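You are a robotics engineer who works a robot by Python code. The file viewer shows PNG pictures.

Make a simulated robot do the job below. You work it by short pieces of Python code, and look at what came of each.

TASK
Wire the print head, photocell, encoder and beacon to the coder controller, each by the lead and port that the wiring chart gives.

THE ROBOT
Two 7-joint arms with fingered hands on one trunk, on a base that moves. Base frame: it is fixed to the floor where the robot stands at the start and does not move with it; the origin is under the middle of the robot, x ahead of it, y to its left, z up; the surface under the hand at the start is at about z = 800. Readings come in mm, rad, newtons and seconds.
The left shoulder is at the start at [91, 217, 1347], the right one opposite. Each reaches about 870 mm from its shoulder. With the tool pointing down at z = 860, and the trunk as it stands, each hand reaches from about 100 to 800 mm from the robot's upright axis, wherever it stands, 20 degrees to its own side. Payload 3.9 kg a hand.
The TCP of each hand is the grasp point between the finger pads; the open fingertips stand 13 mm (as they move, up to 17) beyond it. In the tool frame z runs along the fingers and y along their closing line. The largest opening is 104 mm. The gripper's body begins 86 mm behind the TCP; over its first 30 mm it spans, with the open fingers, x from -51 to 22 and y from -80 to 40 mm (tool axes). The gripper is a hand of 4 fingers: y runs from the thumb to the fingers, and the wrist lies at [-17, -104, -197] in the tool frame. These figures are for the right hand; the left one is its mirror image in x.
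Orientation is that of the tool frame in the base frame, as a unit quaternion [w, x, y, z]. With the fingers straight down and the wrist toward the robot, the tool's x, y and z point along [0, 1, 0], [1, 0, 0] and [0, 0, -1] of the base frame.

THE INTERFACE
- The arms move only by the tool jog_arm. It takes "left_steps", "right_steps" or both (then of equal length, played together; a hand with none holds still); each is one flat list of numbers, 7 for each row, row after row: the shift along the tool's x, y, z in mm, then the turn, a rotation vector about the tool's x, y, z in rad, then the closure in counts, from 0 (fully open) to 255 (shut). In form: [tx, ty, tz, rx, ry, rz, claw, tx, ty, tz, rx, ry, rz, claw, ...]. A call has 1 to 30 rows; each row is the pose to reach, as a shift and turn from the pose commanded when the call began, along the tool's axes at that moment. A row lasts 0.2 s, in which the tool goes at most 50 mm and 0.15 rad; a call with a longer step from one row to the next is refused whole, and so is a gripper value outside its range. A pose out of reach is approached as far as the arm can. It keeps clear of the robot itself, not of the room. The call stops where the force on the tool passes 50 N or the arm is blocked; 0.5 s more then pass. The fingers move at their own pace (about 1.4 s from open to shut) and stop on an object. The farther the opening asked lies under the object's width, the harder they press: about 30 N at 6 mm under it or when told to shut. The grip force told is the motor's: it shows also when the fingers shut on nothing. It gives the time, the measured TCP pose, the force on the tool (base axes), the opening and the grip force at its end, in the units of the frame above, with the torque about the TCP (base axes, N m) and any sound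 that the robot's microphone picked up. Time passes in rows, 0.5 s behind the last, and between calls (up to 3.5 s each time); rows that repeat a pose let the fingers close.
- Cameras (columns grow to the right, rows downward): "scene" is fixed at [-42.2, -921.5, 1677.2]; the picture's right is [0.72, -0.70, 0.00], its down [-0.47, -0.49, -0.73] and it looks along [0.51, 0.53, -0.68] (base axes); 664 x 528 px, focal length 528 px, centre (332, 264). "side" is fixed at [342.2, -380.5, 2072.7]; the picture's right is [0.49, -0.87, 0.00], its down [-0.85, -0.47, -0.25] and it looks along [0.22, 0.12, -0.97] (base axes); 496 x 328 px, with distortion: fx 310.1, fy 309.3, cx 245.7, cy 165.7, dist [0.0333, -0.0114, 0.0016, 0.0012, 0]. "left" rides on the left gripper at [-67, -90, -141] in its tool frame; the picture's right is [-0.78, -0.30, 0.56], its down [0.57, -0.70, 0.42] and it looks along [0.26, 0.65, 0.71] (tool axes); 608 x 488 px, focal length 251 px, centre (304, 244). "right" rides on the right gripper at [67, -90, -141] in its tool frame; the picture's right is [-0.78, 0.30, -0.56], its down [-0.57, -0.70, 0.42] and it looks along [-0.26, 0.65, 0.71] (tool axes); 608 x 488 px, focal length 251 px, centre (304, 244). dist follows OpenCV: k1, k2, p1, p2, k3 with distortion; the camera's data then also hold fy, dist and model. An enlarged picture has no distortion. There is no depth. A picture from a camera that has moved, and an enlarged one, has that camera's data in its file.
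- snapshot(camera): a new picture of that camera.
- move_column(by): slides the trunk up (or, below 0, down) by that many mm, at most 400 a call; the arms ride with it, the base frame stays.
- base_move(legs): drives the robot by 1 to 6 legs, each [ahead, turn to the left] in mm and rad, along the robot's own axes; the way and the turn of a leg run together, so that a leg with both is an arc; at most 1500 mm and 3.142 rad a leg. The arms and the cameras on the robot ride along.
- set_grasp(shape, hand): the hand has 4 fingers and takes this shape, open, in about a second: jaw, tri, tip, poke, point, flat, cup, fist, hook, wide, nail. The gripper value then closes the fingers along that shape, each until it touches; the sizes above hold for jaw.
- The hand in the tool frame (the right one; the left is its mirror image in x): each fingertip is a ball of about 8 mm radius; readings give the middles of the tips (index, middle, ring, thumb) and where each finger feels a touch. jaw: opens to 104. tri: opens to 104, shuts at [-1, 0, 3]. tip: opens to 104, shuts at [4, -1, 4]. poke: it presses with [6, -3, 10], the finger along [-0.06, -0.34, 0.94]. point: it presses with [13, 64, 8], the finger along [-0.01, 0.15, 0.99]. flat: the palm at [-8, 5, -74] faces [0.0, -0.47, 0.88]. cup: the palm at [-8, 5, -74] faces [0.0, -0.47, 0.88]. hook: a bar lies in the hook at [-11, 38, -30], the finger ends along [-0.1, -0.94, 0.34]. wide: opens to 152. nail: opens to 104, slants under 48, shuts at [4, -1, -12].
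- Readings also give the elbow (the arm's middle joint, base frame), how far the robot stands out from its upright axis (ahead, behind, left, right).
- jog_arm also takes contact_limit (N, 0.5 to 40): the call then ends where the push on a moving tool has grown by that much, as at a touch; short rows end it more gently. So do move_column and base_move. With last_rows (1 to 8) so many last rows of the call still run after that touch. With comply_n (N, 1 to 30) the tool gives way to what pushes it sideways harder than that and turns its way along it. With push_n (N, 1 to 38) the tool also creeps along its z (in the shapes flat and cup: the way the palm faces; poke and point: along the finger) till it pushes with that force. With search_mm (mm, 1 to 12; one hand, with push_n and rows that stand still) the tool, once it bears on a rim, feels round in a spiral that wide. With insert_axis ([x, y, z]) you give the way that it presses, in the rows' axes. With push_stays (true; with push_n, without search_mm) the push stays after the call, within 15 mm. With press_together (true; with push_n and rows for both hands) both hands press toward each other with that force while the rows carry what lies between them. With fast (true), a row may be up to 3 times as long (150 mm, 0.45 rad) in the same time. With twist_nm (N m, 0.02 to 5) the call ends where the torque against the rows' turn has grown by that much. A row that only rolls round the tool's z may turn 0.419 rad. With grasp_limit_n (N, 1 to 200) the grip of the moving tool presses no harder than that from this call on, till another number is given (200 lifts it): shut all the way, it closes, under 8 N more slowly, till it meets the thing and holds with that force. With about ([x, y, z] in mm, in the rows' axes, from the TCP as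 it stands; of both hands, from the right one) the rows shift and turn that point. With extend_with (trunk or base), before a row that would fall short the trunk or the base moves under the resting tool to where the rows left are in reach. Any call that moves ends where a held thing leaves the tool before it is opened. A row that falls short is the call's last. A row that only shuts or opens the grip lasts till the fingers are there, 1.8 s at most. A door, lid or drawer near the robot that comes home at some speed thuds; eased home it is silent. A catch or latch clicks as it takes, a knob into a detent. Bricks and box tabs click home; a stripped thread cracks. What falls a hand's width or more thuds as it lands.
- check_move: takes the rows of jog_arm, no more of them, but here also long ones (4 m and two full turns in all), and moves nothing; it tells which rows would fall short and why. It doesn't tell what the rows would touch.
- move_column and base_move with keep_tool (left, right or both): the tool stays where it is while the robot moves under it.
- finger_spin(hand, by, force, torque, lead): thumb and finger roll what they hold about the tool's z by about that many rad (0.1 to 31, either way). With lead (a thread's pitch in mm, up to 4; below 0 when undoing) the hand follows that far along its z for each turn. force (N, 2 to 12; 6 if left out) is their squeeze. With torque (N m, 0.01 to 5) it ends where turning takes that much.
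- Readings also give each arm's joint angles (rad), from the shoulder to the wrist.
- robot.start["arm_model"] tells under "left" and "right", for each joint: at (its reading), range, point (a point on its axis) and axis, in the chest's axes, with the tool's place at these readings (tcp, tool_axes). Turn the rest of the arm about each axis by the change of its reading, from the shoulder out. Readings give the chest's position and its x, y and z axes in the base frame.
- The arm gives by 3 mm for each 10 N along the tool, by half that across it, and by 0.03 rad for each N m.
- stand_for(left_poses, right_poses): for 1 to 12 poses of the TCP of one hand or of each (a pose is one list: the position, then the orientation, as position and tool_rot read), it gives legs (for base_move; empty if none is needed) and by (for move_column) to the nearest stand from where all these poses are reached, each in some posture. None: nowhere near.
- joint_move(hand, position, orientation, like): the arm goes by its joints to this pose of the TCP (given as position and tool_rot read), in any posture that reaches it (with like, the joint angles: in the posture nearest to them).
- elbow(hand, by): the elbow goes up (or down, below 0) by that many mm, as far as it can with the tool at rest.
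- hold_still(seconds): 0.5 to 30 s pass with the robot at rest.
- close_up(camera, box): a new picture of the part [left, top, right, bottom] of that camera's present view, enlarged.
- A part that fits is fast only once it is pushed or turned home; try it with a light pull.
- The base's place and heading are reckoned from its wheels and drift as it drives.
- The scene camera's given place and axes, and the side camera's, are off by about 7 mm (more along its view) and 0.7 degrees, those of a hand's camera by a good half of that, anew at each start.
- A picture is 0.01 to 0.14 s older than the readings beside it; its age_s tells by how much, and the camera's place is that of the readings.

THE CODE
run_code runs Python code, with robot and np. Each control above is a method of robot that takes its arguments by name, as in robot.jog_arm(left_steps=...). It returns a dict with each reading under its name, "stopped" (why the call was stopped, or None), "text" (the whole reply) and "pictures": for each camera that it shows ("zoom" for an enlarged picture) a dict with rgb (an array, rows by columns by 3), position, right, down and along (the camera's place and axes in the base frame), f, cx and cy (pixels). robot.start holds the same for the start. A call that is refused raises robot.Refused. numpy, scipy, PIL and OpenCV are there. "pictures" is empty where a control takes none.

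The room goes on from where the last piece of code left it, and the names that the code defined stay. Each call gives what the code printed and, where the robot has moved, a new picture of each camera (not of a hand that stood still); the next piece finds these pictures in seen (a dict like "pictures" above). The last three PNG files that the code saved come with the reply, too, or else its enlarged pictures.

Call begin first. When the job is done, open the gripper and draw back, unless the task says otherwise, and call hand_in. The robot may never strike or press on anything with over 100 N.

Request:
begin()

```text
The code runs in /workdir/runs/start0.
time_s: 0.0
left_position: [605.5, 33.7, 1217.5]
left_tool_rot: [0.0, 0.708, 0.707, 0.0]
left_contact_force: [-0.3, -0.5, 0.8]
left_wrist_torque: [-0.04, -0.01, -0.02]
left_finger_gap: 103.9
left_grip_force: 0.1
left_shape: jaw
left_fingertips: [[-12.2, 59.5, 2.9], [10.3, 60.2, 3.2], [34.8, 59.7, 0.4], [0.1, -60.7, 0.9]]
left_joint angles: [1.541, 0.916, -1.164, 1.602, -1.969, 1.368, -2.1]
left_elbow: [344.3, 353.1, 1393.2]
right_position: [458.3, -352.6, 1144.1]
right_tool_rot: [0.0, 0.707, 0.707, 0.0]
right_contact_force: [0.8, 0.2, -0.3]
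right_wrist_torque: [0.03, -0.03, 0.01]
right_finger_gap: 103.6
right_grip_force: 0.1
right_shape: jaw
right_fingertips: [[11.8, 59.3, 3.6], [-11.6, 59.9, 4.8], [-35.3, 59.5, 0.6], [0.3, -59.1, 1.1]]
right_joint angles: [0.093, 2.56, -0.588, 2.447, 0.84, -0.141, 1.531]
right_elbow: [81.0, -395.6, 1565.5]
trunk travel left (down, up): [-781.0, 159.0]
robot x, y, heading: [-3.1, -0.3, 0.004]
stands out: [683.0, 235.0, 421.0, 470.0]
chest position: [1.3, -1.3, 1328.6]
chest axes: [[1.0, 0.0, -0.0002], [0.0, 1.0, 0.0001], [0.0002, -0.0001, 1.0]]
at 0 s; pictures: scene, right, left, side
```

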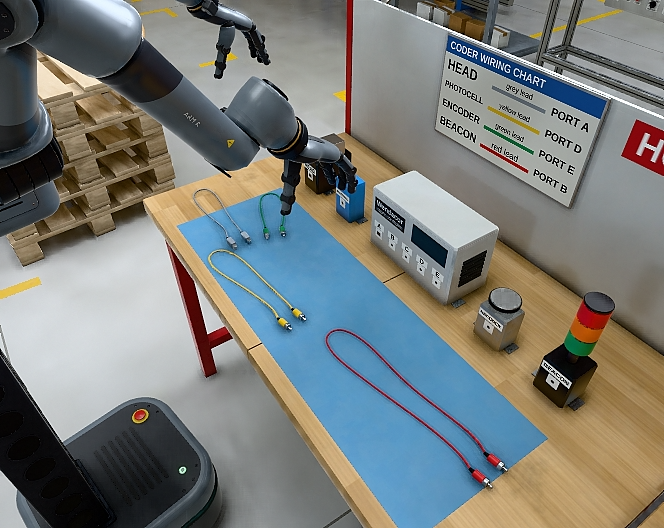

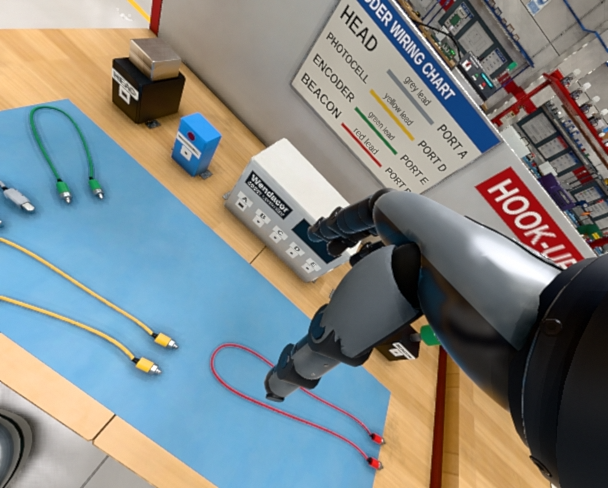

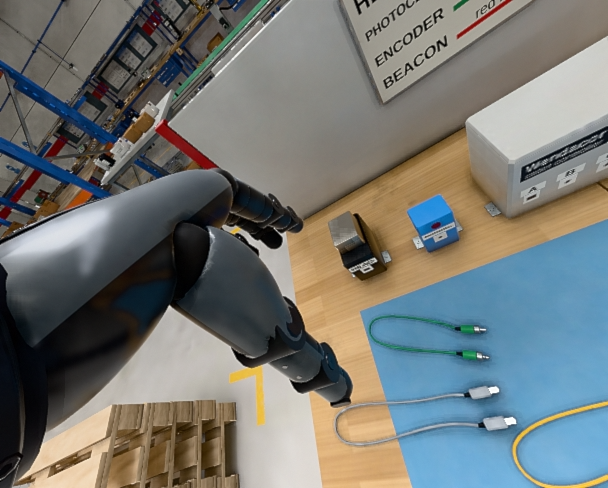

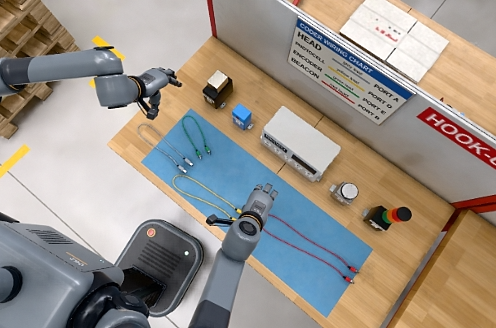

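```python
import numpy as np, json
from PIL import Image
print(robot.start.keys())
print(json.dumps(robot.start["arm_model"]))
def sv(p,name): Image.fromarray(p['rgb']).save(name)
r=robot.close_up(camera="scene",box=[420,20,630,215])
print(r['text']); p=r['pictures']['zoom']; print({k:(v if k!='rgb' else v.shape) for k,v in p.items()}); sv(p,'a.png')
r=robot.close_up(camera="scene",box=[360,160,510,310]); sv(r['pictures']['zoom'],'b.png')
r=robot.close_up(camera="scene",box=[460,270,630,420]); sv(r['pictures']['zoom'],'c.png')
```

```text
dict_keys(['stopped', 'text', 'time_s', 'left_position', 'left_tool_rot', 'left_contact_force', 'left_wrist_torque', 'left_finger_gap', 'left_grip_force', 'left_shape', 'left_fingertips', 'left_joint angles', 'left_elbow', 'right_position', 'right_tool_rot', 'right_contact_force', 'right_wrist_torque', 'right_finger_gap', 'right_grip_force', 'right_shape', 'right_fingertips', 'right_joint angles', 'right_elbow', 'trunk travel left (down, up)', 'robot x, y, heading', 'stands out', 'chest position', 'chest axes', 'pictures', 'arm_model'])
{"left": {"at": [1.5413, 0.91612, -1.16361, 1.60239, -1.96838, 1.36834, -2.09998], "range": [[-1.15192, 2.96706], [-0.40143, 2.56563], [-2.56563, 2.56563], [0.03491, 2.51327], [-2.86234, 2.86234], [-2.00713, 2.00713], [-3.00197, 3.00197]], "point": [[69.8, 153.6, 0.1], [90.3, 217.3, 19.1], [161.1, 265.8, 31.9], [342.3, 354.3, 66.1], [423.4, 277.9, 85.6], [500.6, 50.9, 85.4], [533.7, 50.9, 41.5]], "axis": [[0.0001, -0.9554, -0.2954], [0.0292, -0.2953, 0.955], [-0.8158, -0.5592, -0.1479], [0.2019, -0.0356, -0.9788], [-0.516, 0.8456, -0.1372], [0.6894, 0.5049, 0.5194], [-0.6018, 0.0002, 0.7986]], "slides": [false, false, false, false, false, false, false], "tcp": [605.0, 34.0, -111.1], "tool_axes": [[0.0,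 1.0, -0.0002], [1.0, 0.0, 0.0], [0.0, -0.0002, -1.0]]}, "right": {"at": [0.09233, 2.56005, -0.58835, 2.44765, 0.83933, -0.1412, 1.53065], "range": [[-1.15192, 2.96706], [-0.40143, 2.56563], [-2.56563, 2.56563], [0.03491, 2.51327], [-2.86234, 2.86234], [-2.00713, 2.00713], [-3.00197, 3.00197]], "point": [[69.8, -153.4, 0.1], [71.7, -222.9, 0.2], [66.6, -270.6, 72.4], [80.5, -395.1, 234.2], [164.8, -400.3, 159.0], [353.0, -370.0, 13.5], [386.1, -370.0, -30.4]], "axis": [[-0.0001, -0.9553, 0.2956], [-0.9957, -0.0272, -0.0882], [-0.0587, -0.5501, 0.833], [0.4934, 0.7094, 0.5033], [0.6001, 0.1412, -0.7873], [0.7981, -0.04, 0.6012], [0.6017, 0.0005, -0.7987]], "slides": [false, false, false, false, false, false, false], "tcp": [457.4, -353.1, -183.1], "tool_axes": [[-0.0004, 1.0, 0.0003], [1.0, 0.0004, -0.0002], [-0.0002, 0.0003, -1.0]]}}
2.71 times; it has an f, cx and cy of its own
{'position': array([ -42.2, -921.5, 1677.2]), 'right': array([ 0.7167, -0.6974,  0.    ]), 'down': array([-0.4746, -0.4878, -0.7326]), 'along': array([ 0.5109,  0.5251, -0.6806]), 'f': 1430.5, 'cx': -190.6, 'cy': 660.7, 'age_s': 0.059, 'rgb': (528, 664, 3)}
at 0 s; pictures: a.png, b.png, c.png
```

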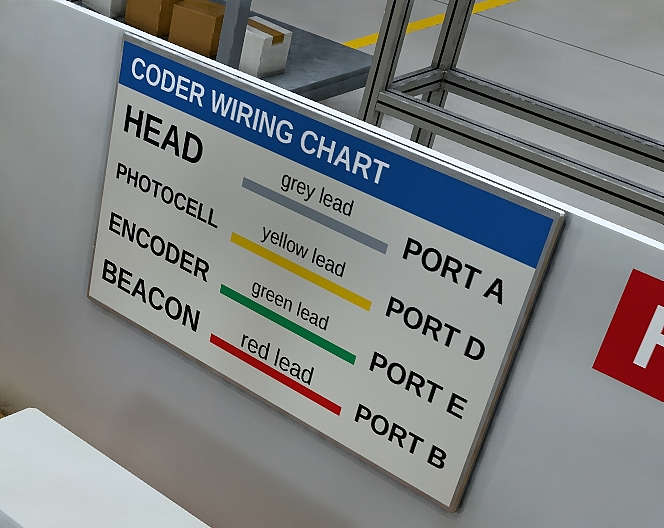

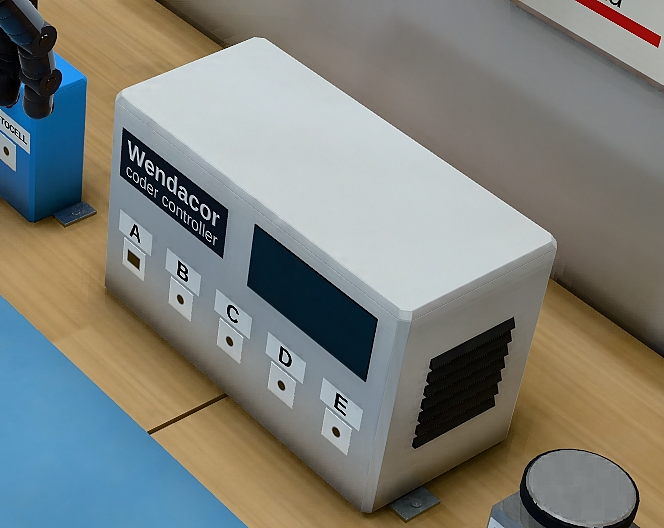

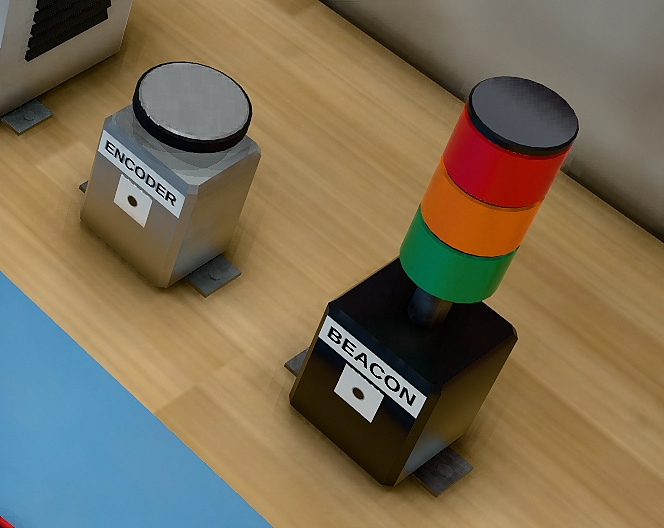

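```python
r=robot.close_up(camera="left",box=[440,310,540,440]); sv(r['pictures']['zoom'],'a.png')
r=robot.close_up(camera="left",box=[320,180,480,300]); sv(r['pictures']['zoom'],'b.png')
r=robot.close_up(camera="scene",box=[210,170,330,340]); sv(r['pictures']['zoom'],'c.png')
```

```text
at 0 s; pictures: a.png, b.png, c.png
```

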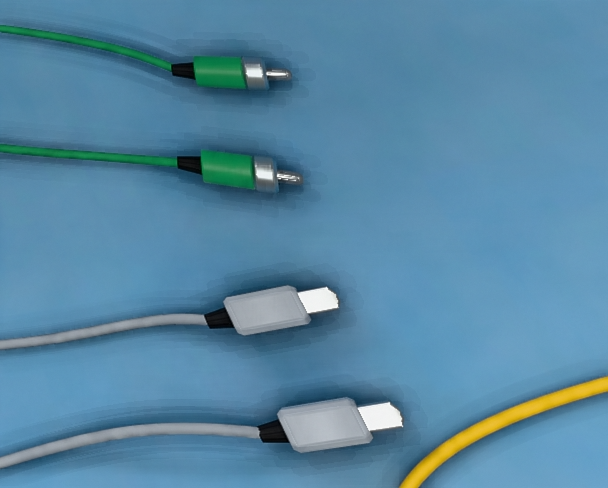

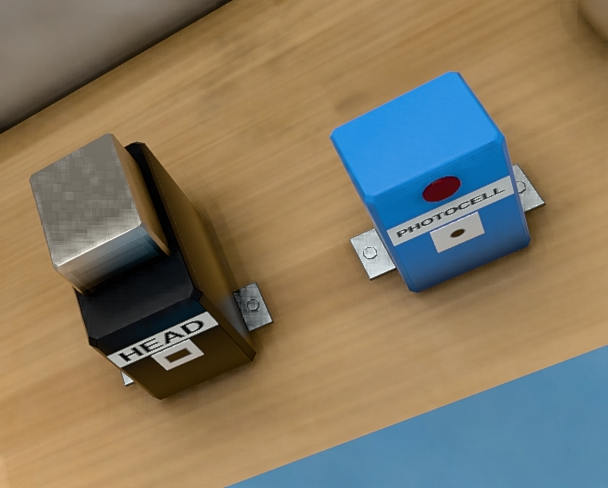

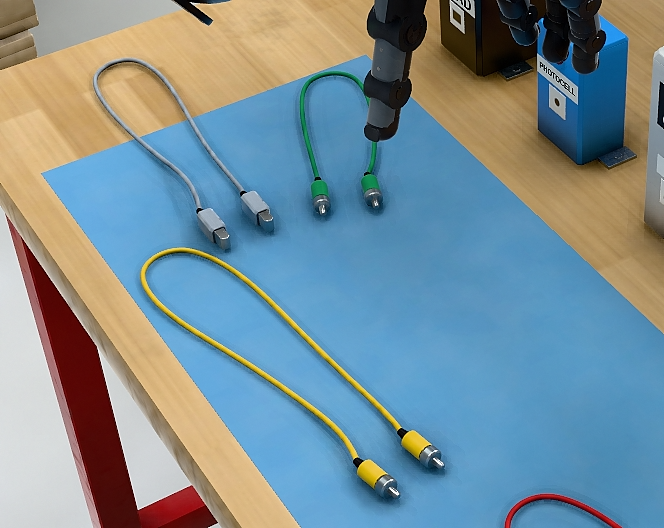

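```python
import cv2
from scipy.spatial.transform import Rotation as Rot
np.set_printoptions(precision=2,suppress=True,linewidth=150)
P0=robot.start['pictures']
for k,p in P0.items(): print(k,{a:(v if a!='rgb' else v.shape) for a,v in p.items()})
def ray(p,u,v):
    if 'dist' in p and p['dist'] is not None and np.any(p['dist']):
        K=np.array([[p['f'],0,p['cx']],[0,p.get('fy',p['f']),p['cy']],[0,0,1.]])
        x,y=cv2.undistortPoints(np.array([[[u,v]]],float),K,np.array(p['dist'],float))[0,0]
    else:
        x=(u-p['cx'])/p['f']; y=(v-p['cy'])/p['f']
    d=np.array(p['along'])+x*np.array(p['right'])+y*np.array(p['down'])
    return np.array(p['position'],float),d/np.linalg.norm(d)
def onz(p,u,v,z):
    o,d=ray(p,u,v); return o+d*(z-o[2])/d[2]
def onplane(p,u,v,pt,n):
    o,d=ray(p,u,v); return o+d*np.dot(np.array(pt)-o,n)/np.dot(d,n)
def tri(obs):
    A=np.zeros((3,3));b=np.zeros(3);rs=[]
    for p,u,v in obs:
        o,d=ray(p,u,v);M=np.eye(3)-np.outer(d,d);A+=M;b+=M@o;rs.append((o,M))
    X=np.linalg.solve(A,b)
    return X,np.array([np.linalg.norm(M@(X-o)) for o,M in rs])
def proj(p,X):
    d=np.array(X,float)-np.array(p['position']);z=d@np.array(p['along'])
    return np.array([p['cx']+p['f']*(d@np.array(p['right']))/z,p['cy']+p['f']*(d@np.array(p['down']))/z])
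S,L,Rr,Sd=P0['scene'],P0['left'],P0['right'],P0['side']
print('mat corner far-left',tri([(S,281,187.5),(L,361,312),(Rr,69,99),(Sd,190,108)]))
print('green1 tip',tri([(S,284,237),(L,488,329.5),(Rr,102,198)]))
print('green2 tip',tri([(S,267,239),(L,491,357),(Rr,69,203)]))
print('yellow1 tip',tri([(S,306,320),(Rr,178,347)]))
print('yellow2 tip',tri([(S,292,330),(Rr,161,372)]))
print('red1',tri([(S,508,471),(Rr,385,443)]))
print('red2',tri([(S,493,488),(Rr,383,468)]))
for n,(u,v) in dict(matfl=(281,187.5),matnl=(178,226),matfr=(548,438),tnl=(143,199),tfl=(345,133),ctl=(372,241),ctr=(443,305),ctbr=(485,285),enc=(498,352),bea=(564,407)).items(): print(n,onz(S,u,v,800))
```

```text
scene {'position': array([ -42.2, -921.5, 1677.2]), 'right': array([ 0.72, -0.7 ,  0.  ]), 'down': array([-0.47, -0.49, -0.73]), 'along': array([ 0.51,  0.53, -0.68]), 'f': 528.3, 'cx': 332.0, 'cy': 264.0, 'age_s': 0.059, 'rgb': (528, 664, 3)}
right {'position': array([ 368.4, -284.9, 1285.4]), 'right': array([ 0.3 , -0.78,  0.56]), 'down': array([-0.7 , -0.57, -0.42]), 'along': array([ 0.65, -0.27, -0.71]), 'f': 250.6, 'cx': 304.0, 'cy': 244.0, 'age_s': 0.016, 'rgb': (488, 608, 3)}
left {'position': array([ 516.1,  -33. , 1355.3]), 'right': array([-0.3 , -0.78, -0.56]), 'down': array([-0.7 ,  0.57, -0.42]), 'along': array([ 0.65,  0.26, -0.71]), 'f': 250.6, 'cx': 304.0, 'cy': 244.0, 'age_s': 0.019, 'rgb': (488, 608, 3)}
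side {'position': array([ 342.2, -380.5, 2072.7]), 'right': array([ 0.49, -0.87,  0.  ]), 'down': array([-0.85, -0.47, -0.25]), 'along': array([ 0.22,  0.12, -0.97]), 'f': 310.1, 'cx': 245.7, 'cy': 165.7, 'fy': 309.3, 'dist': array([ 0.03, -0.01,  0.  ,  0.  ,  0.  ]), 'model': 'radial', 'age_s': 0.077, 'rgb': (328, 496, 3)}
mat corner far-left (array([751.93, 117.85, 784.27]), array([ 6.35,  5.06,  7.98, 15.12]))
green1 tip (array([602.97, -80.12, 799.53]), array([3.67, 2.86, 5.92]))
green2 tip (array([565.62, -55.93, 798.98]), array([2.82, 2.67, 4.73]))
yellow1 tip (array([ 455.13, -330.42,  793.64]), array([1.75, 1.75]))
yellow2 tip (array([ 414.51, -329.47,  792.16]), array([1.35, 1.35]))
red1 (array([ 471.95, -829.13,  796.16]), array([0.81, 0.81]))
red2 (array([ 427.9 , -827.8 ,  796.72]), array([0.93, 0.93]))
matfl [737.16  90.89 800.  ]
matnl [427.37 145.1  800.  ]
matfr [ 574.02 -846.04  800.  ]
tnl [422.64 318.41 800.  ]
tfl [1093.94  184.18  800.  ]
ctl [ 749.97 -254.13  800.  ]
ctr [ 700.82 -516.22  800.  ]
ctbr [ 822.49 -546.09  800.  ]
enc [ 675.89 -675.91  800.  ]
bea [ 653.62 -834.86  800.  ]
at 0 s; pictures: none, as the robot has not moved
```

```python
import time
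ST={k:v for k,v in robot.start.items() if k!='pictures'}
def upd(r):
    for k,v in r.items():
        if k!='pictures': ST[k]=v
    return r
def q2R(q): return Rot.from_quat([q[1],q[2],q[3],q[0]]).as_matrix()
def R2q(R):
    q=Rot.from_matrix(R).as_quat(); return [float(q[3]),float(q[0]),float(q[1]),float(q[2])]
def pose(h): return np.array(ST[h+'_position'],float),q2R(ST[h+'_tool_rot'])
CL={'left':0,'right':0}
def show(h):
    p,R=pose(h)
    print(h,'p',p,'x',R[:,0].round(3),'z',R[:,2].round(3),'F',ST[h+'_contact_force'],'T',ST[h+'_wrist_torque'],'gap',ST[h+'_finger_gap'],'gf',ST[h+'_grip_force'],'stop',ST.get('stopped'))
def grip(h,c,n=1,**kw):
    CL[h]=c
    return upd(robot.jog_arm(**{h+'_steps':[0,0,0,0,0,0,c]*n},**kw))
r=upd(robot.set_grasp(shape='tip',hand='left')); print(r['text'])
for c in [100,160,200,255]:
    r=grip('left',c); print(c,r['left_finger_gap'],r['left_fingertips'])
print(r['text'])
r=robot.close_up(camera="side",box=[110,50,200,130]); sv(r['pictures']['zoom'],'a.png')
r=robot.close_up(camera="scene",box=[170,0,290,100]); sv(r['pictures']['zoom'],'b.png')
```

```text
time_s: 0.9
left_position: [605.5, 33.8, 1217.6]
left_tool_rot: [0.0, 0.708, 0.707, 0.0]
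left_contact_force: [0.2, -0.7, 0.1]
left_wrist_torque: [0.03, 0.0, 0.01]
left_finger_gap: 98.1
left_grip_force: 0.1
left_shape: tip
left_fingertips: [[-11.8, 58.6, 3.3], [11.1, -2.6, -41.2], [30.8, -8.1, -49.0], [0.1, -60.7, 0.9]]
left_joint angles: [1.541, 0.916, -1.164, 1.602, -1.969, 1.368, -2.1]
left_elbow: [344.3, 353.1, 1393.2]
right_position: [458.2, -352.6, 1144.1]
right_tool_rot: [0.0, 0.707, 0.707, 0.0]
right_contact_force: [-1.1, 0.0, 0.4]
right_wrist_torque: [0.03, 0.01, -0.02]
right_finger_gap: 103.6
right_grip_force: 0.1
right_shape: jaw
right_fingertips: [[11.8, 59.3, 3.6], [-11.6, 59.9, 4.8], [-35.3, 59.5, 0.6], [0.3, -59.1, 1.1]]
right_joint angles: [0.093, 2.56, -0.588, 2.447, 0.84, -0.141, 1.531]
right_elbow: [81.0, -395.6, 1565.5]
trunk travel left (down, up): [-781.0, 159.0]
robot x, y, heading: [-3.1, -0.3, 0.004]
stands out: [673.0, 235.0, 421.0, 470.0]
chest position: [1.2, -1.3, 1328.6]
chest axes: [[1.0, 0.0, -0.0001], [0.0, 1.0, 0.0001], [0.0001, -0.0001, 1.0]]
100 63.6 [[-9.7, 38.2, 4.7], [10.2, -2.9, -46.0], [30.4, -6.6, -54.0], [0.4, -40.0, 3.6]]
160 36.2 [[-8.7, 26.8, 4.3], [11.0, -4.8, -44.6], [30.4, -6.6, -54.0], [0.2, -27.8, 2.7]]
200 19.7 [[-7.6, 14.4, 4.5], [11.3, -4.8, -46.5], [29.5, -7.5, -54.5], [-0.3, -16.3, 1.8]]
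255 0.1 [[-7.0, 2.7, 4.1], [11.1, -2.8, -48.7], [30.5, -6.9, -56.9], [2.1, -4.9, 2.5]]
time_s: 5.9
left_position: [605.5, 33.8, 1217.6]
left_tool_rot: [0.0, 0.708, 0.707, 0.0]
left_contact_force: [-0.8, -0.5, 0.4]
left_mean force: [0.0, 0.03, 0.13]
left_wrist_torque: [-0.03, 0.01, 0.02]
left_finger_gap: 0.1
left_grip_force: 29.7
left_shape: tip
left_fingertips: [[-7.0, 2.7, 4.1], [11.1, -2.8, -48.7], [30.5, -6.9, -56.9], [2.1, -4.9, 2.5]]
left_joint angles: [1.541, 0.916, -1.164, 1.602, -1.969, 1.368, -2.1]
left_elbow: [344.3, 353.1, 1393.2]
right_position: [458.2, -352.6, 1144.1]
right_tool_rot: [0.0, 0.707, 0.707, 0.0]
right_contact_force: [-1.1, -1.1, -0.1]
right_mean force: [-0.21, 0.06, -0.16]
right_wrist_torque: [-0.01, -0.01, 0.02]
right_finger_gap: 103.6
right_grip_force: 0.1
right_shape: jaw
right_fingertips: [[11.8, 59.3, 3.6], [-11.6, 59.9, 4.8], [-35.3, 59.5, 0.6], [0.3, -59.1, 1.1]]
right_joint angles: [0.093, 2.56, -0.588, 2.447, 0.84, -0.141, 1.531]
right_elbow: [81.0, -395.6, 1565.5]
left joints allow a turn about the tool's z of: [0.698, -1.92]
trunk travel left (down, up): [-781.0, 159.0]
robot x, y, heading: [-3.1, -0.3, 0.004]
stands out: [648.0, 235.0, 421.0, 470.0]
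chest position: [1.3, -1.3, 1328.6]
chest axes: [[1.0, 0.0, -0.0001], [0.0, 1.0, 0.0001], [0.0001, -0.0001, 1.0]]
at 6 s; pictures: scene, left, side, a.png, b.png
```

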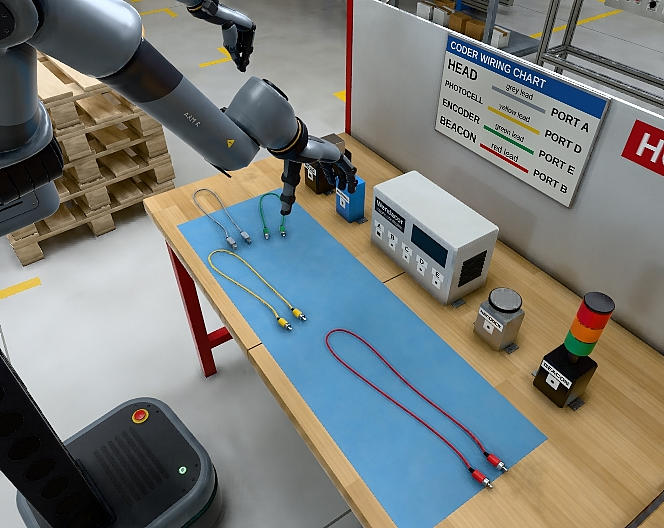

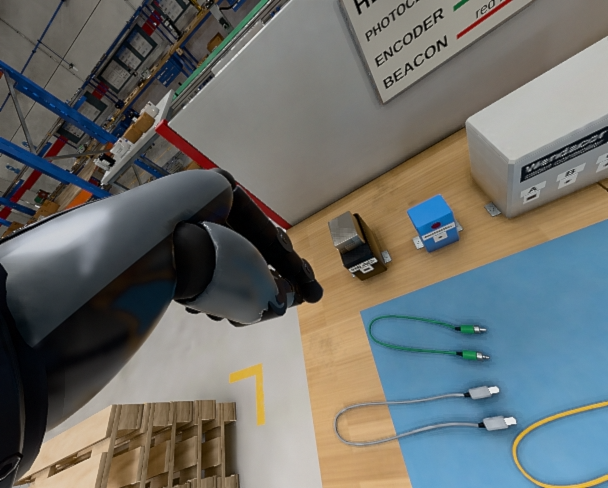

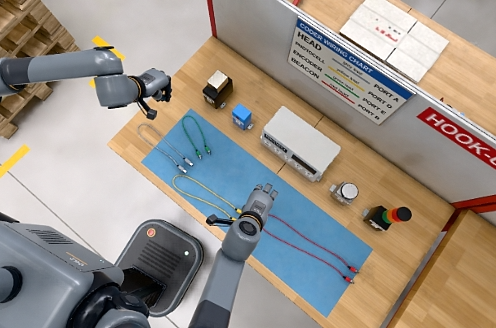

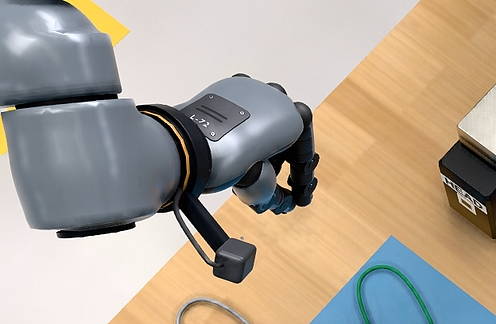

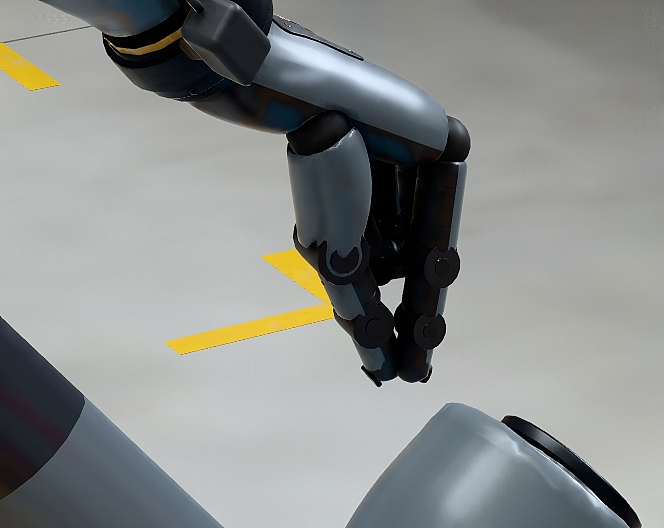

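```python
grip('left',0)
r=upd(robot.set_grasp(shape='tri',hand='left')); print(r['left_fingertips'])
for c in [100,160,190,210,230,255]:
    r=grip('left',c); print(c,r['left_finger_gap'],r['left_fingertips'])
r=grip('left',205)
r=robot.close_up(camera="left",box=[220,210,380,350]); sv(r['pictures']['zoom'],'a.png')
r=robot.close_up(camera="scene",box=[170,0,290,100]); sv(r['pictures']['zoom'],'b.png')
r=robot.close_up(camera="right",box=[100,300,220,400]); sv(r['pictures']['zoom'],'c.png')
```

```text
[[-13.2, 58.6, 3.2], [10.7, 55.7, 4.0], [30.3, -7.0, -54.6], [-0.1, -60.1, 1.0]]
100 61.9 [[-10.8, 38.9, 4.2], [10.5, 39.1, 4.3], [29.8, -6.3, -53.2], [0.3, -39.5, 3.6]]
160 34.4 [[-8.8, 26.1, 4.1], [11.1, 25.4, 4.6], [30.6, -7.0, -54.0], [-0.5, -26.4, 3.7]]
190 24.2 [[-9.0, 20.9, 4.1], [10.6, 20.9, 3.9], [30.6, -7.0, -54.0], [-0.1, -21.0, 2.8]]
210 18.9 [[-8.6, 15.4, 3.1], [10.2, 15.8, 2.9], [30.6, -7.0, -54.0], [-0.9, -13.6, 2.0]]
230 7.7 [[-7.5, 12.5, 4.2], [10.7, 11.5, 4.2], [30.6, -7.0, -54.0], [0.1, -11.5, 3.4]]
255 0.2 [[-7.7, 4.7, 4.4], [11.4, 3.1, 1.7], [29.9, -6.7, -56.4], [1.3, -2.9, 1.9]]
at 18 s; pictures: scene, left, side, a.png, b.png, c.png
```

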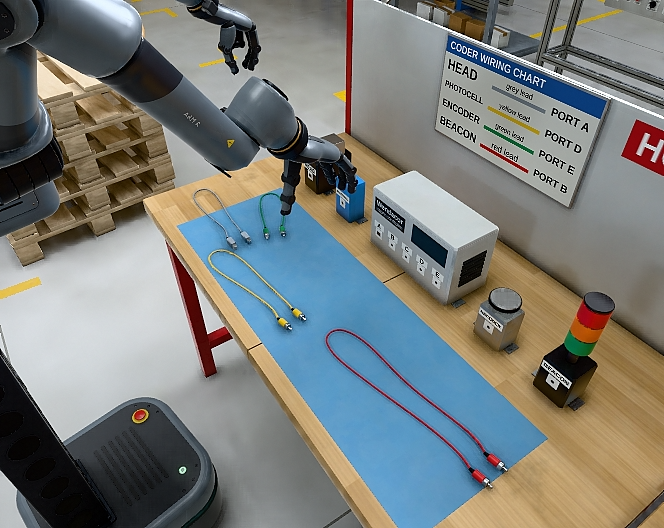

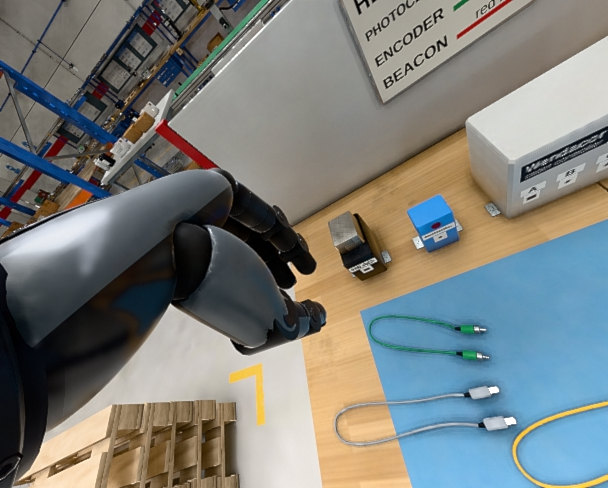

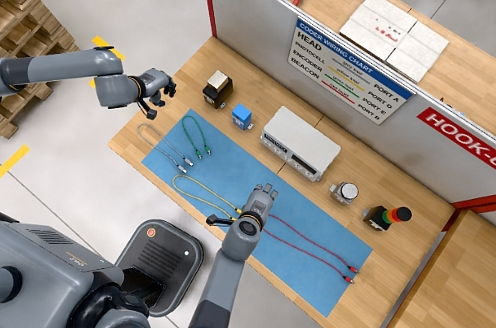

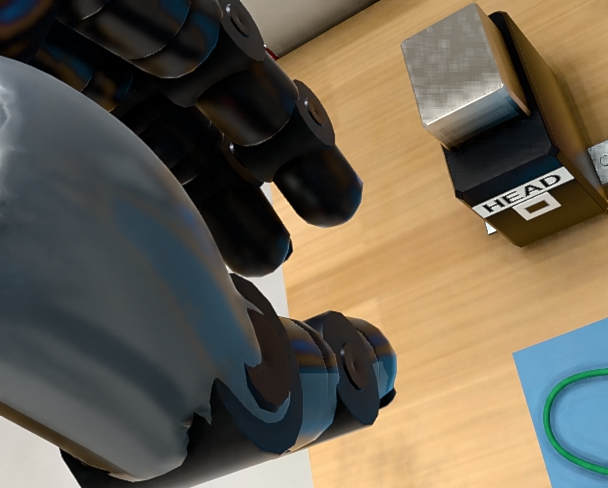

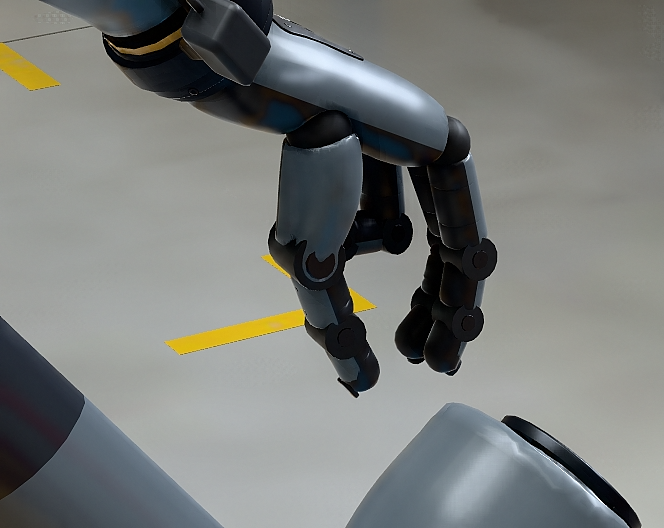

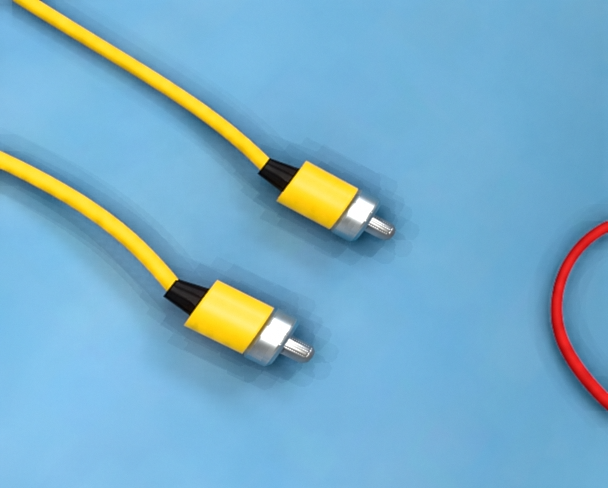

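```python
def rows_to(h,wps,step=40.,astep=0.12,claw=None,hold=0,start=None):
    p0,R0=pose(h) if start is None else start
    c=CL[h] if claw is None else claw
    rows=[];pa,Ra=p0,R0
    for p,R in wps:
        p=np.array(p,float)
        if R is None: R=Ra
        rv=Rot.from_matrix(Ra.T@R).as_rotvec()
        n=max(1,int(np.ceil(np.linalg.norm(p-pa)/step)),int(np.ceil(np.linalg.norm(rv)/astep)))
        for i in range(1,n+1):
            s=i/n; pi=pa+(p-pa)*s; Ri=Ra@Rot.from_rotvec(rv*s).as_matrix()
            rows.append(list(R0.T@(pi-p0))+list(Rot.from_matrix(R0.T@Ri).as_rotvec())+[c])
        pa,Ra=p,R
    rows+= [rows[-1]]*hold
    return rows
def flat(rows): return [float(x) for r in rows for x in r]
def chk(h,wps,**kw):
    rows=rows_to(h,wps,step=150,astep=0.4)
    r=robot.check_move(**{h+'_steps':flat(rows)}); return r['text']
def go(h,p,R=None,step=35.,astep=0.11,claw=None,hold=0,quiet=False,**kw):
    if R is None: R=pose(h)[1]
    if claw is not None: CL[h]=claw
    while True:
        rows=rows_to(h,[(p,R)],step,astep,None,hold)
        r=upd(robot.jog_arm(**{h+'_steps':flat(rows[:30])},**kw))
        if len(rows)<=30 or r['stopped']: break
    if not quiet or r['stopped']: show(h)
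    e=np.linalg.norm(pose(h)[0]-p)
    if e>5 and not r['stopped']: print('SHORT',e,r['text'])
    return r
def Rz(d): return Rot.from_euler('z',d,degrees=True).as_matrix()
def Ry(d): return Rot.from_euler('y',d,degrees=True).as_matrix()
def Rx(d): return Rot.from_euler('x',d,degrees=True).as_matrix()
RD=np.array([[0,1,0],[1,0,0],[0,0,-1.]]).T
PICS={}
def snap(cam,name=None,box=None,save=None):
    r=robot.snapshot(camera=cam) if box is None else robot.close_up(camera=cam,box=[int(round(b)) for b in box])
    p=r['pictures'][cam if box is None else 'zoom']
    p=dict(p)
    if cam in('left','right'): p['hand']=pose(cam)
    p['cam']=cam
    if name: PICS[name]=p
    if save: sv(p,save)
    return p
def zoomat(cam,X,half=45,name=None,save=None):
    p=snap(cam); u,v=proj(p,X); H,W=p['rgb'].shape[:2]
    hv=half*H/W
    u=min(max(u,half),W-half); v=min(max(v,hv),H-hv)
    return snap(cam,name,[u-half,v-hv,u+half,v+hv],save)
print(chk('left',[([540,0,950],RD)]))
grip('left',0)
go('left',[540,0,950],RD)
snap('left','L1')
zoomat('left',[480,-20,800],55,'L1g','a.png')
zoomat('left',[790,60,850],55,'L1h','b.png')
zoomat('left',[740,-290,850],55,'L1a','c.png')
```

```text
every row is in reach
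left fingertips at the last pose, as now bent (base frame): [[558.0, -8.0, 945.0], [558.0, 11.0, 945.0], [533.0, 30.0, 1003.0], [522.0, 0.0, 946.0]]
left p [538.2  -1.2 950.8] x [0. 1. 0.] z [ 0.  0. -1.] F [0.6, 0.6, 0.0] T [-0.02, -0.02, 0.0] gap 96.0 gf 0.1 stop None
at 27 s; pictures: scene, left, side, a.png, b.png, c.png
```

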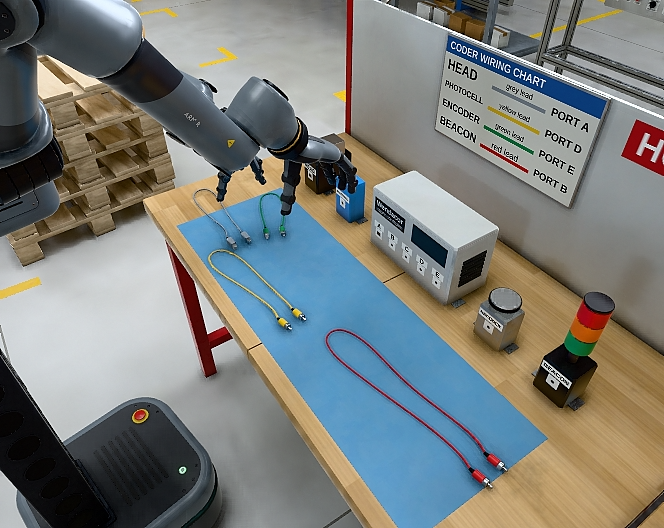

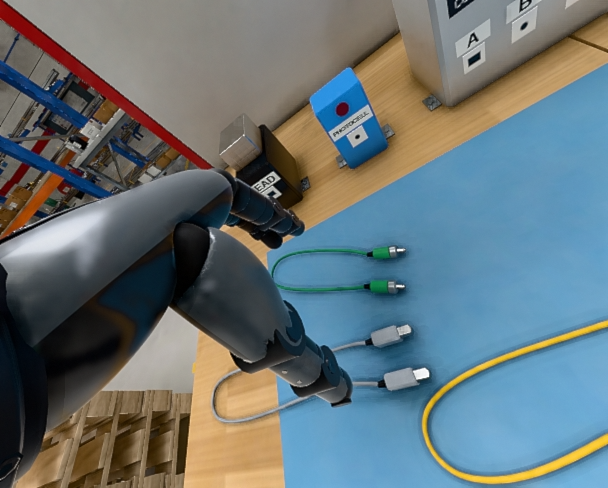

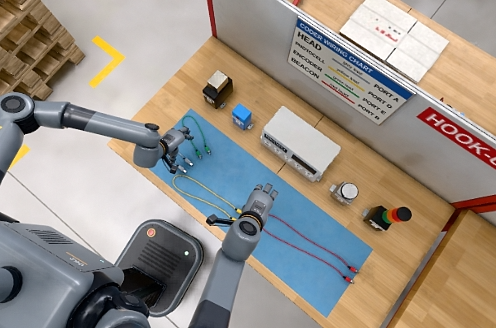

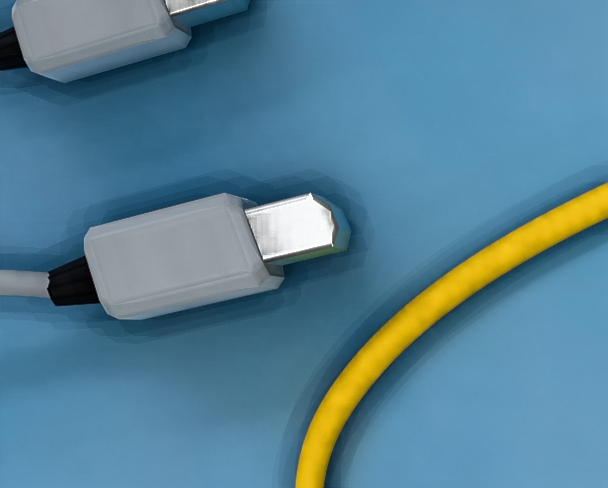

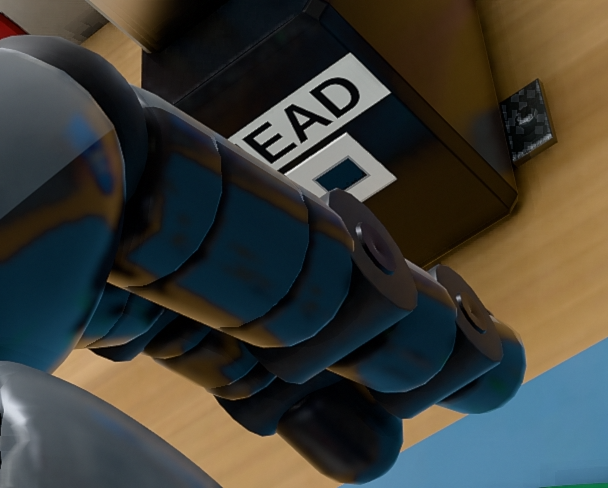

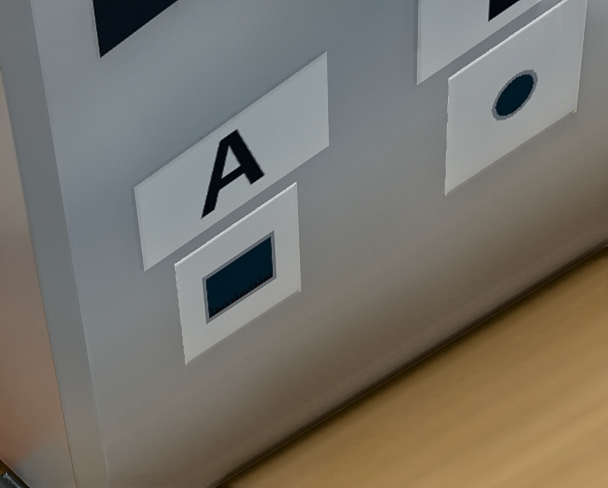

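```python
print(chk('right',[([430,-600,1050],RD)]))
go('right',[430,-600,1050],RD)
print(chk('left',[([560,60,960],Rz(0)@RD),([600,0,960],Rz(35)@RD),([600,-150,960],Rz(10)@RD),([600,-150,960],Rz(60)@RD)]))
go('left',[580,110,950],RD)
grip('left',205)
snap('left','L2')
snap('right','R2')
zoomat('left',[790,60,850],50,'L2h','a.png')
zoomat('left',[775,-110,850],50,'L2p','b.png')
zoomat('right',[670,-640,850],50,'R2e','c.png')
```

```text
every row is in reach
right fingertips at the last pose, as now bent (base frame): [[488.0, -588.0, 1047.0], [489.0, -611.0, 1046.0], [488.0, -635.0, 1050.0], [369.0, -601.0, 1049.0]]
right p [ 429.6 -600.8 1051.2] x [-0.  1.  0.] z [ 0.  0. -1.] F [0.2, 0.4, 0.0] T [0.02, -0.05, 0.01] gap 103.6 gf 0.0 stop None
left hand would fall short: row 8 (row 8: the arm would meet the robot's body; short by 0.0 mm and 0.332 rad; the last pose is in reach with the trunk moved by -150.0 mm; with extend_with the robot looks for a place from which the rows are in reach)
left fingertips at the last pose, as now bent (base frame): [[641.0, -106.0, 955.0], [622.0, -92.0, 954.0], [572.0, -140.0, 1012.0], [572.0, -201.0, 957.0]]
left p [581.8 111.4 948.1] x [0. 1. 0.] z [ 0.  0. -1.] F [0.0, -0.2, -1.0] T [0.0, 0.02, 0.01] gap 96.1 gf 0.0 stop None
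at 35 s; pictures: scene, right, left, side, a.png, b.png, c.png
```

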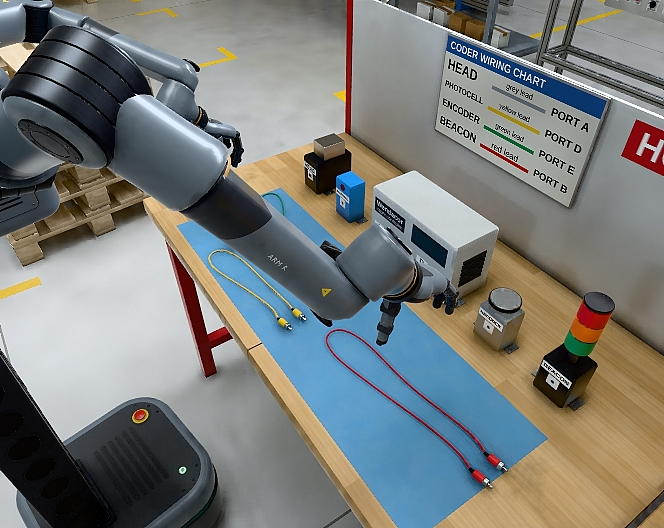

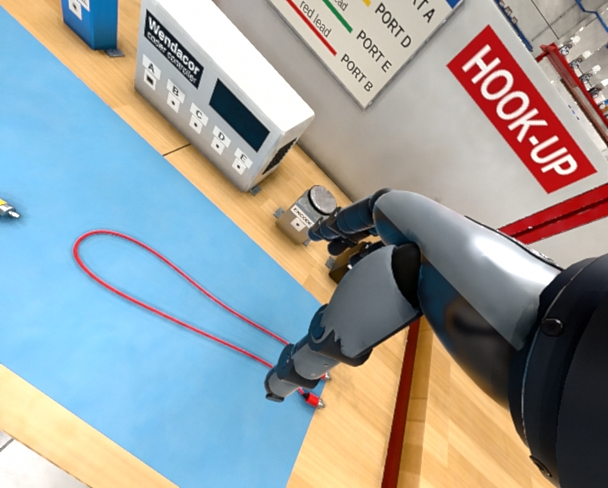

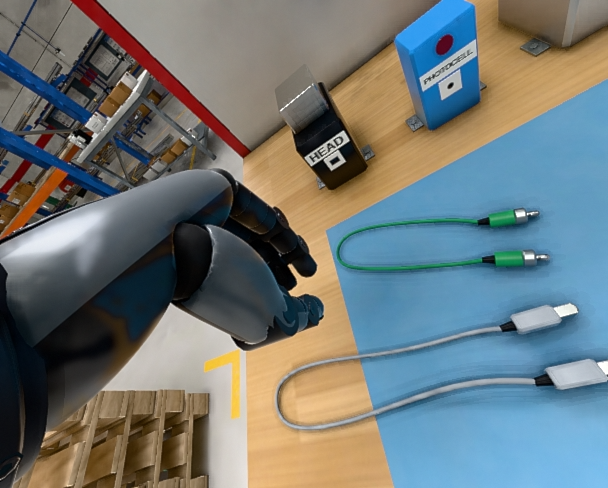

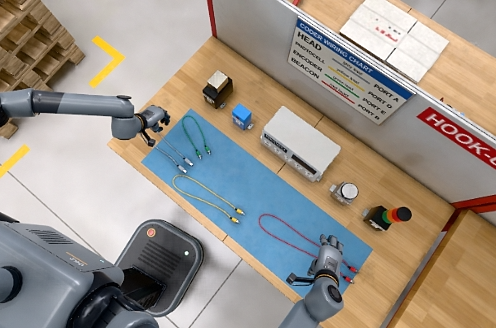

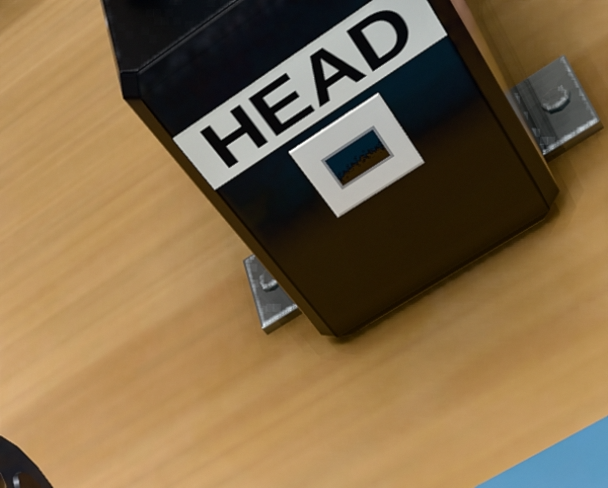

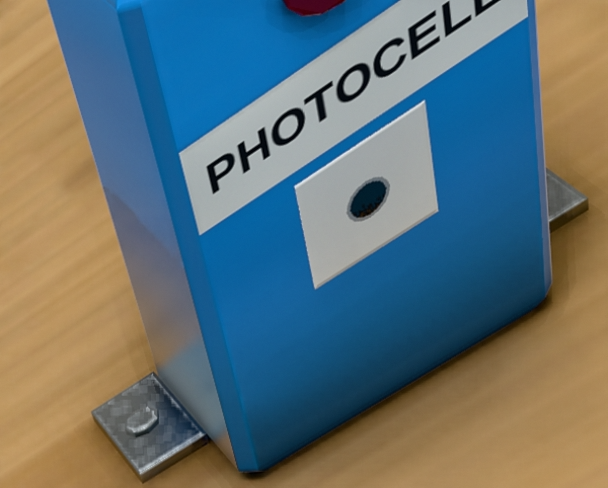

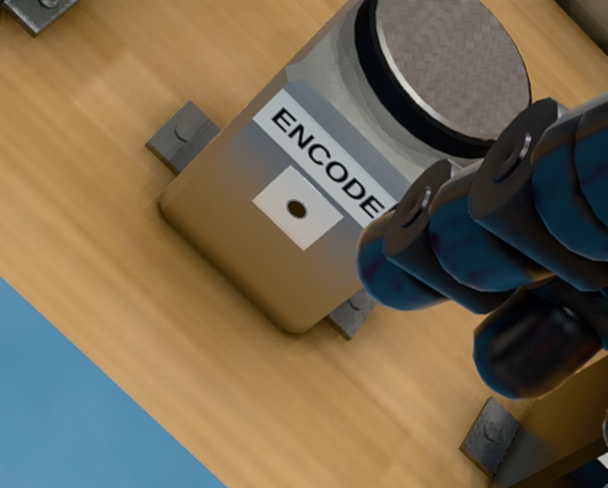

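```python
def findport(p,uv,maxd=120,dbg=False):
    g=cv2.cvtColor(p['rgb'],cv2.COLOR_RGB2GRAY); g=cv2.GaussianBlur(g,(0,0),1.0)
    cands=[]
    for T in range(40,200,10):
        b=(g<T).astype(np.uint8)
        n,lab,st,ce=cv2.connectedComponentsWithStats(b)
        for i in range(1,n):
            x,y,w,h,a=st[i]
            if a<40 or a>9000 or x==0 or y==0 or x+w>=g.shape[1] or y+h>=g.shape[0]: continue
            if np.hypot(*(ce[i]-uv))>maxd: continue
            m=(lab==i).astype(np.uint8)
            c=max(cv2.findContours(m,cv2.RETR_EXTERNAL,cv2.CHAIN_APPROX_NONE)[0],key=cv2.contourArea)
            if cv2.contourArea(c)/max(1,cv2.contourArea(cv2.convexHull(c)))<0.92: continue
            if a<0.9*cv2.contourArea(c): continue
            M=cv2.moments(c)
            if M['m00']==0: continue
            cands.append((M['m10']/M['m00'],M['m01']/M['m00'],a,T))
    if not cands: return None
    c=np.array(cands)
    # cluster
    best=None
    for k in c:
        s=c[np.hypot(c[:,0]-k[0],c[:,1]-k[1])<4]
        sc=len(s)-np.hypot(*(k[:2]-uv))/40
        if len(s)>=3 and (best is None or sc>best[0]): best=(sc,s)
    if best is None: return None
    s=best[1]
    if dbg: print(s)
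    return np.median(s[:,:2],0)+0.5   # pixel-centre convention
print(findport(PICS['L2h'],np.array([350,160]),dbg=True),findport(PICS['L2p'],np.array([350,200])),findport(PICS['L1a'],np.array([240,280])))
print('head',tri([(PICS['L2h'],357,157),(PICS['L1h'],342,177),(S,310,174),(Rr,125,97)]))
print('photo',tri([(PICS['L2p'],368,199),(PICS['L1'],357,137),(L,440.5,237.5),(Rr,186,153)]))
print('A',tri([(PICS['L1a'],240,277),(PICS['R2'],150,80),(L,533,194),(Rr,241,204)]))
print('E',tri([(PICS['R2'],240,166),(S,436,283.5),(Rr,308,270)]))
print('enc',tri([(PICS['R2e'],297,209),(S,489.5,326)]))
print('bea',tri([(Rr,398,353),(S,553,381)]))
```

```text
[[ 357.25  157.25 1571.     40.  ]
 [ 357.19  157.29 1634.     50.  ]
 [ 357.25  157.32 1689.     60.  ]
 [ 357.23  157.33 1736.     70.  ]
 [ 357.23  157.35 1779.     80.  ]
 [ 357.22  157.35 1829.     90.  ]
 [ 357.19  157.37 1883.    100.  ]
 [ 357.23  157.36 1944.    110.  ]
 [ 357.22  157.32 2018.    120.  ]
 [ 357.24  157.3  2105.    130.  ]
 [ 357.23  157.29 2198.    140.  ]
 [ 357.31  157.25 2284.    150.  ]
 [ 357.28  157.26 2374.    160.  ]
 [ 357.23  157.28 2484.    170.  ]
 [ 357.22  157.3  2683.    180.  ]]
[357.73 157.8 ] [368.3  199.19] [239.85 277.59]
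head (array([805.21,  38.12, 844.43]), array([3.09, 4.7 , 4.07, 3.51]))
photo (array([ 770.12, -120.71,  852.23]), array([0.62, 1.41, 1.91, 1.87]))
A (array([ 743.82, -276.94,  852.35]), array([1.13, 1.91, 2.39, 3.97]))
E (array([ 709.73, -483.18,  845.12]), array([5.47, 4.75, 0.84]))
enc (array([ 691.05, -636.68,  838.45]), array([1.07, 1.07]))
bea (array([ 656.25, -797.75,  844.87]), array([1.27, 1.27]))
at 35 s; pictures: none, as the robot has not moved
```

```python
PORT={'head':np.array([805,38,846.]),'photo':np.array([770,-121,850.]),'A':np.array([744,-277,850.]),'E':np.array([709,-483,848.]),'enc':np.array([691,-637,841.]),'bea':np.array([656,-798,846.])}
for i,k in enumerate('BCD'): PORT[k]=PORT['A']+(PORT['E']-PORT['A'])*(i+1)/4
OBS=[]
def camfix(p): return p
def look(h,names,tag,maxd=90,mont=None):
    p=snap(h); H,W=p['rgb'].shape[:2]; out={}
    for n in names:
        X=PORT[n]; pc=camfix(p)
        if (X-pc['position'])@pc['along']<40: continue
        u,v=proj(pc,X)
        if not(15<u<W-15 and 15<v<H-15): continue
        half=50;hv=40
        uu=min(max(u,half),W-half); vv=min(max(v,hv),H-hv)
        z=snap(h,None,[uu-half,vv-hv,uu+half,vv+hv])
        pr=proj(camfix(z),X); uv=findport(z,pr,maxd)
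        if uv is not None:
            OBS.append(dict(h=h,n=n,tag=tag,uv=uv,p=z,hand=z['hand'])); out[n]=(uv-pr).round(1)
    print(tag,out)
names=['head','photo','A','B','C','D','E']
look('left',names,0)
poses=[([600,150,930],Rz(-25)@RD),([620,0,930],RD),([640,-80,930],Rz(30)@RD),([620,-150,930],RD),([600,-100,960],Rz(-30)@RD),([620,-200,940],Rz(25)@RD),([600,-120,910],Ry(-30)@Rx(15)@RD),([580,20,910],Ry(-30)@RD),([650,-10,1000],Ry(15)@Rx(-15)@RD)]
for i,(p,R) in enumerate(poses):
    t=chk('left',[(p,R)])
    if not t.startswith('every'): print(i,t); continue
    go('left',p,R,quiet=True,hold=2); look('left',names,i+1)
```

```text
0 {'head': array([-5. , -5.1]), 'photo': array([ -0.7, -12.1])}
1 {'head': array([ -4.6, -12.1]), 'photo': array([ -1.6, -14.8])}
2 {'photo': array([ -6.7, -10.2]), 'A': array([ 13.5, -13.2])}
3 {'head': array([-37.1,   2.2]), 'photo': array([-26. , -11.9])}
4 {'A': array([-12.9,   1. ]), 'B': array([-5.3, -2.5]), 'C': array([ 6.8, -9. ]), 'D': array([ 25.3, -19.4])}
5 {'head': array([-28.5,  21.9]), 'A': array([-7.9,  5. ]), 'B': array([-3.5,  0.8]), 'C': array([ 1.5, -4.2]), 'D': array([  6.9, -10. ]), 'E': array([ 13. , -16.4])}
5 left hand would fall short: row 3 (row 3: the arm would meet the robot's body; short by 16.0 mm and 0.157 rad; the last pose is in reach with the trunk moved by -100.0 mm; with extend_with the robot looks for a place from which the rows are in reach)
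left fingertips at the last pose, as now bent (base frame): [[640.0, -199.0, 937.0], [632.0, -182.0, 937.0], [602.0, -175.0, 995.0], [604.0, -208.0, 938.0]]
7 {'photo': array([-9.3,  2.5]), 'A': array([-2.5,  6.9]), 'B': array([5.8, 0.5])}
8 {'head': array([-20.6,  -1.4]), 'photo': array([-5.6, -1.8]), 'A': array([13. , -4.5])}
9 {'photo': array([-11.7, -11.2]), 'A': array([ 1. , -6.4]), 'B': array([ 9.9, -7.6]), 'C': array([20.9, -9.8])}
at 49 s; pictures: scene, left, side, 111_zoom.png, 112_zoom.png, 113_zoom.png
```

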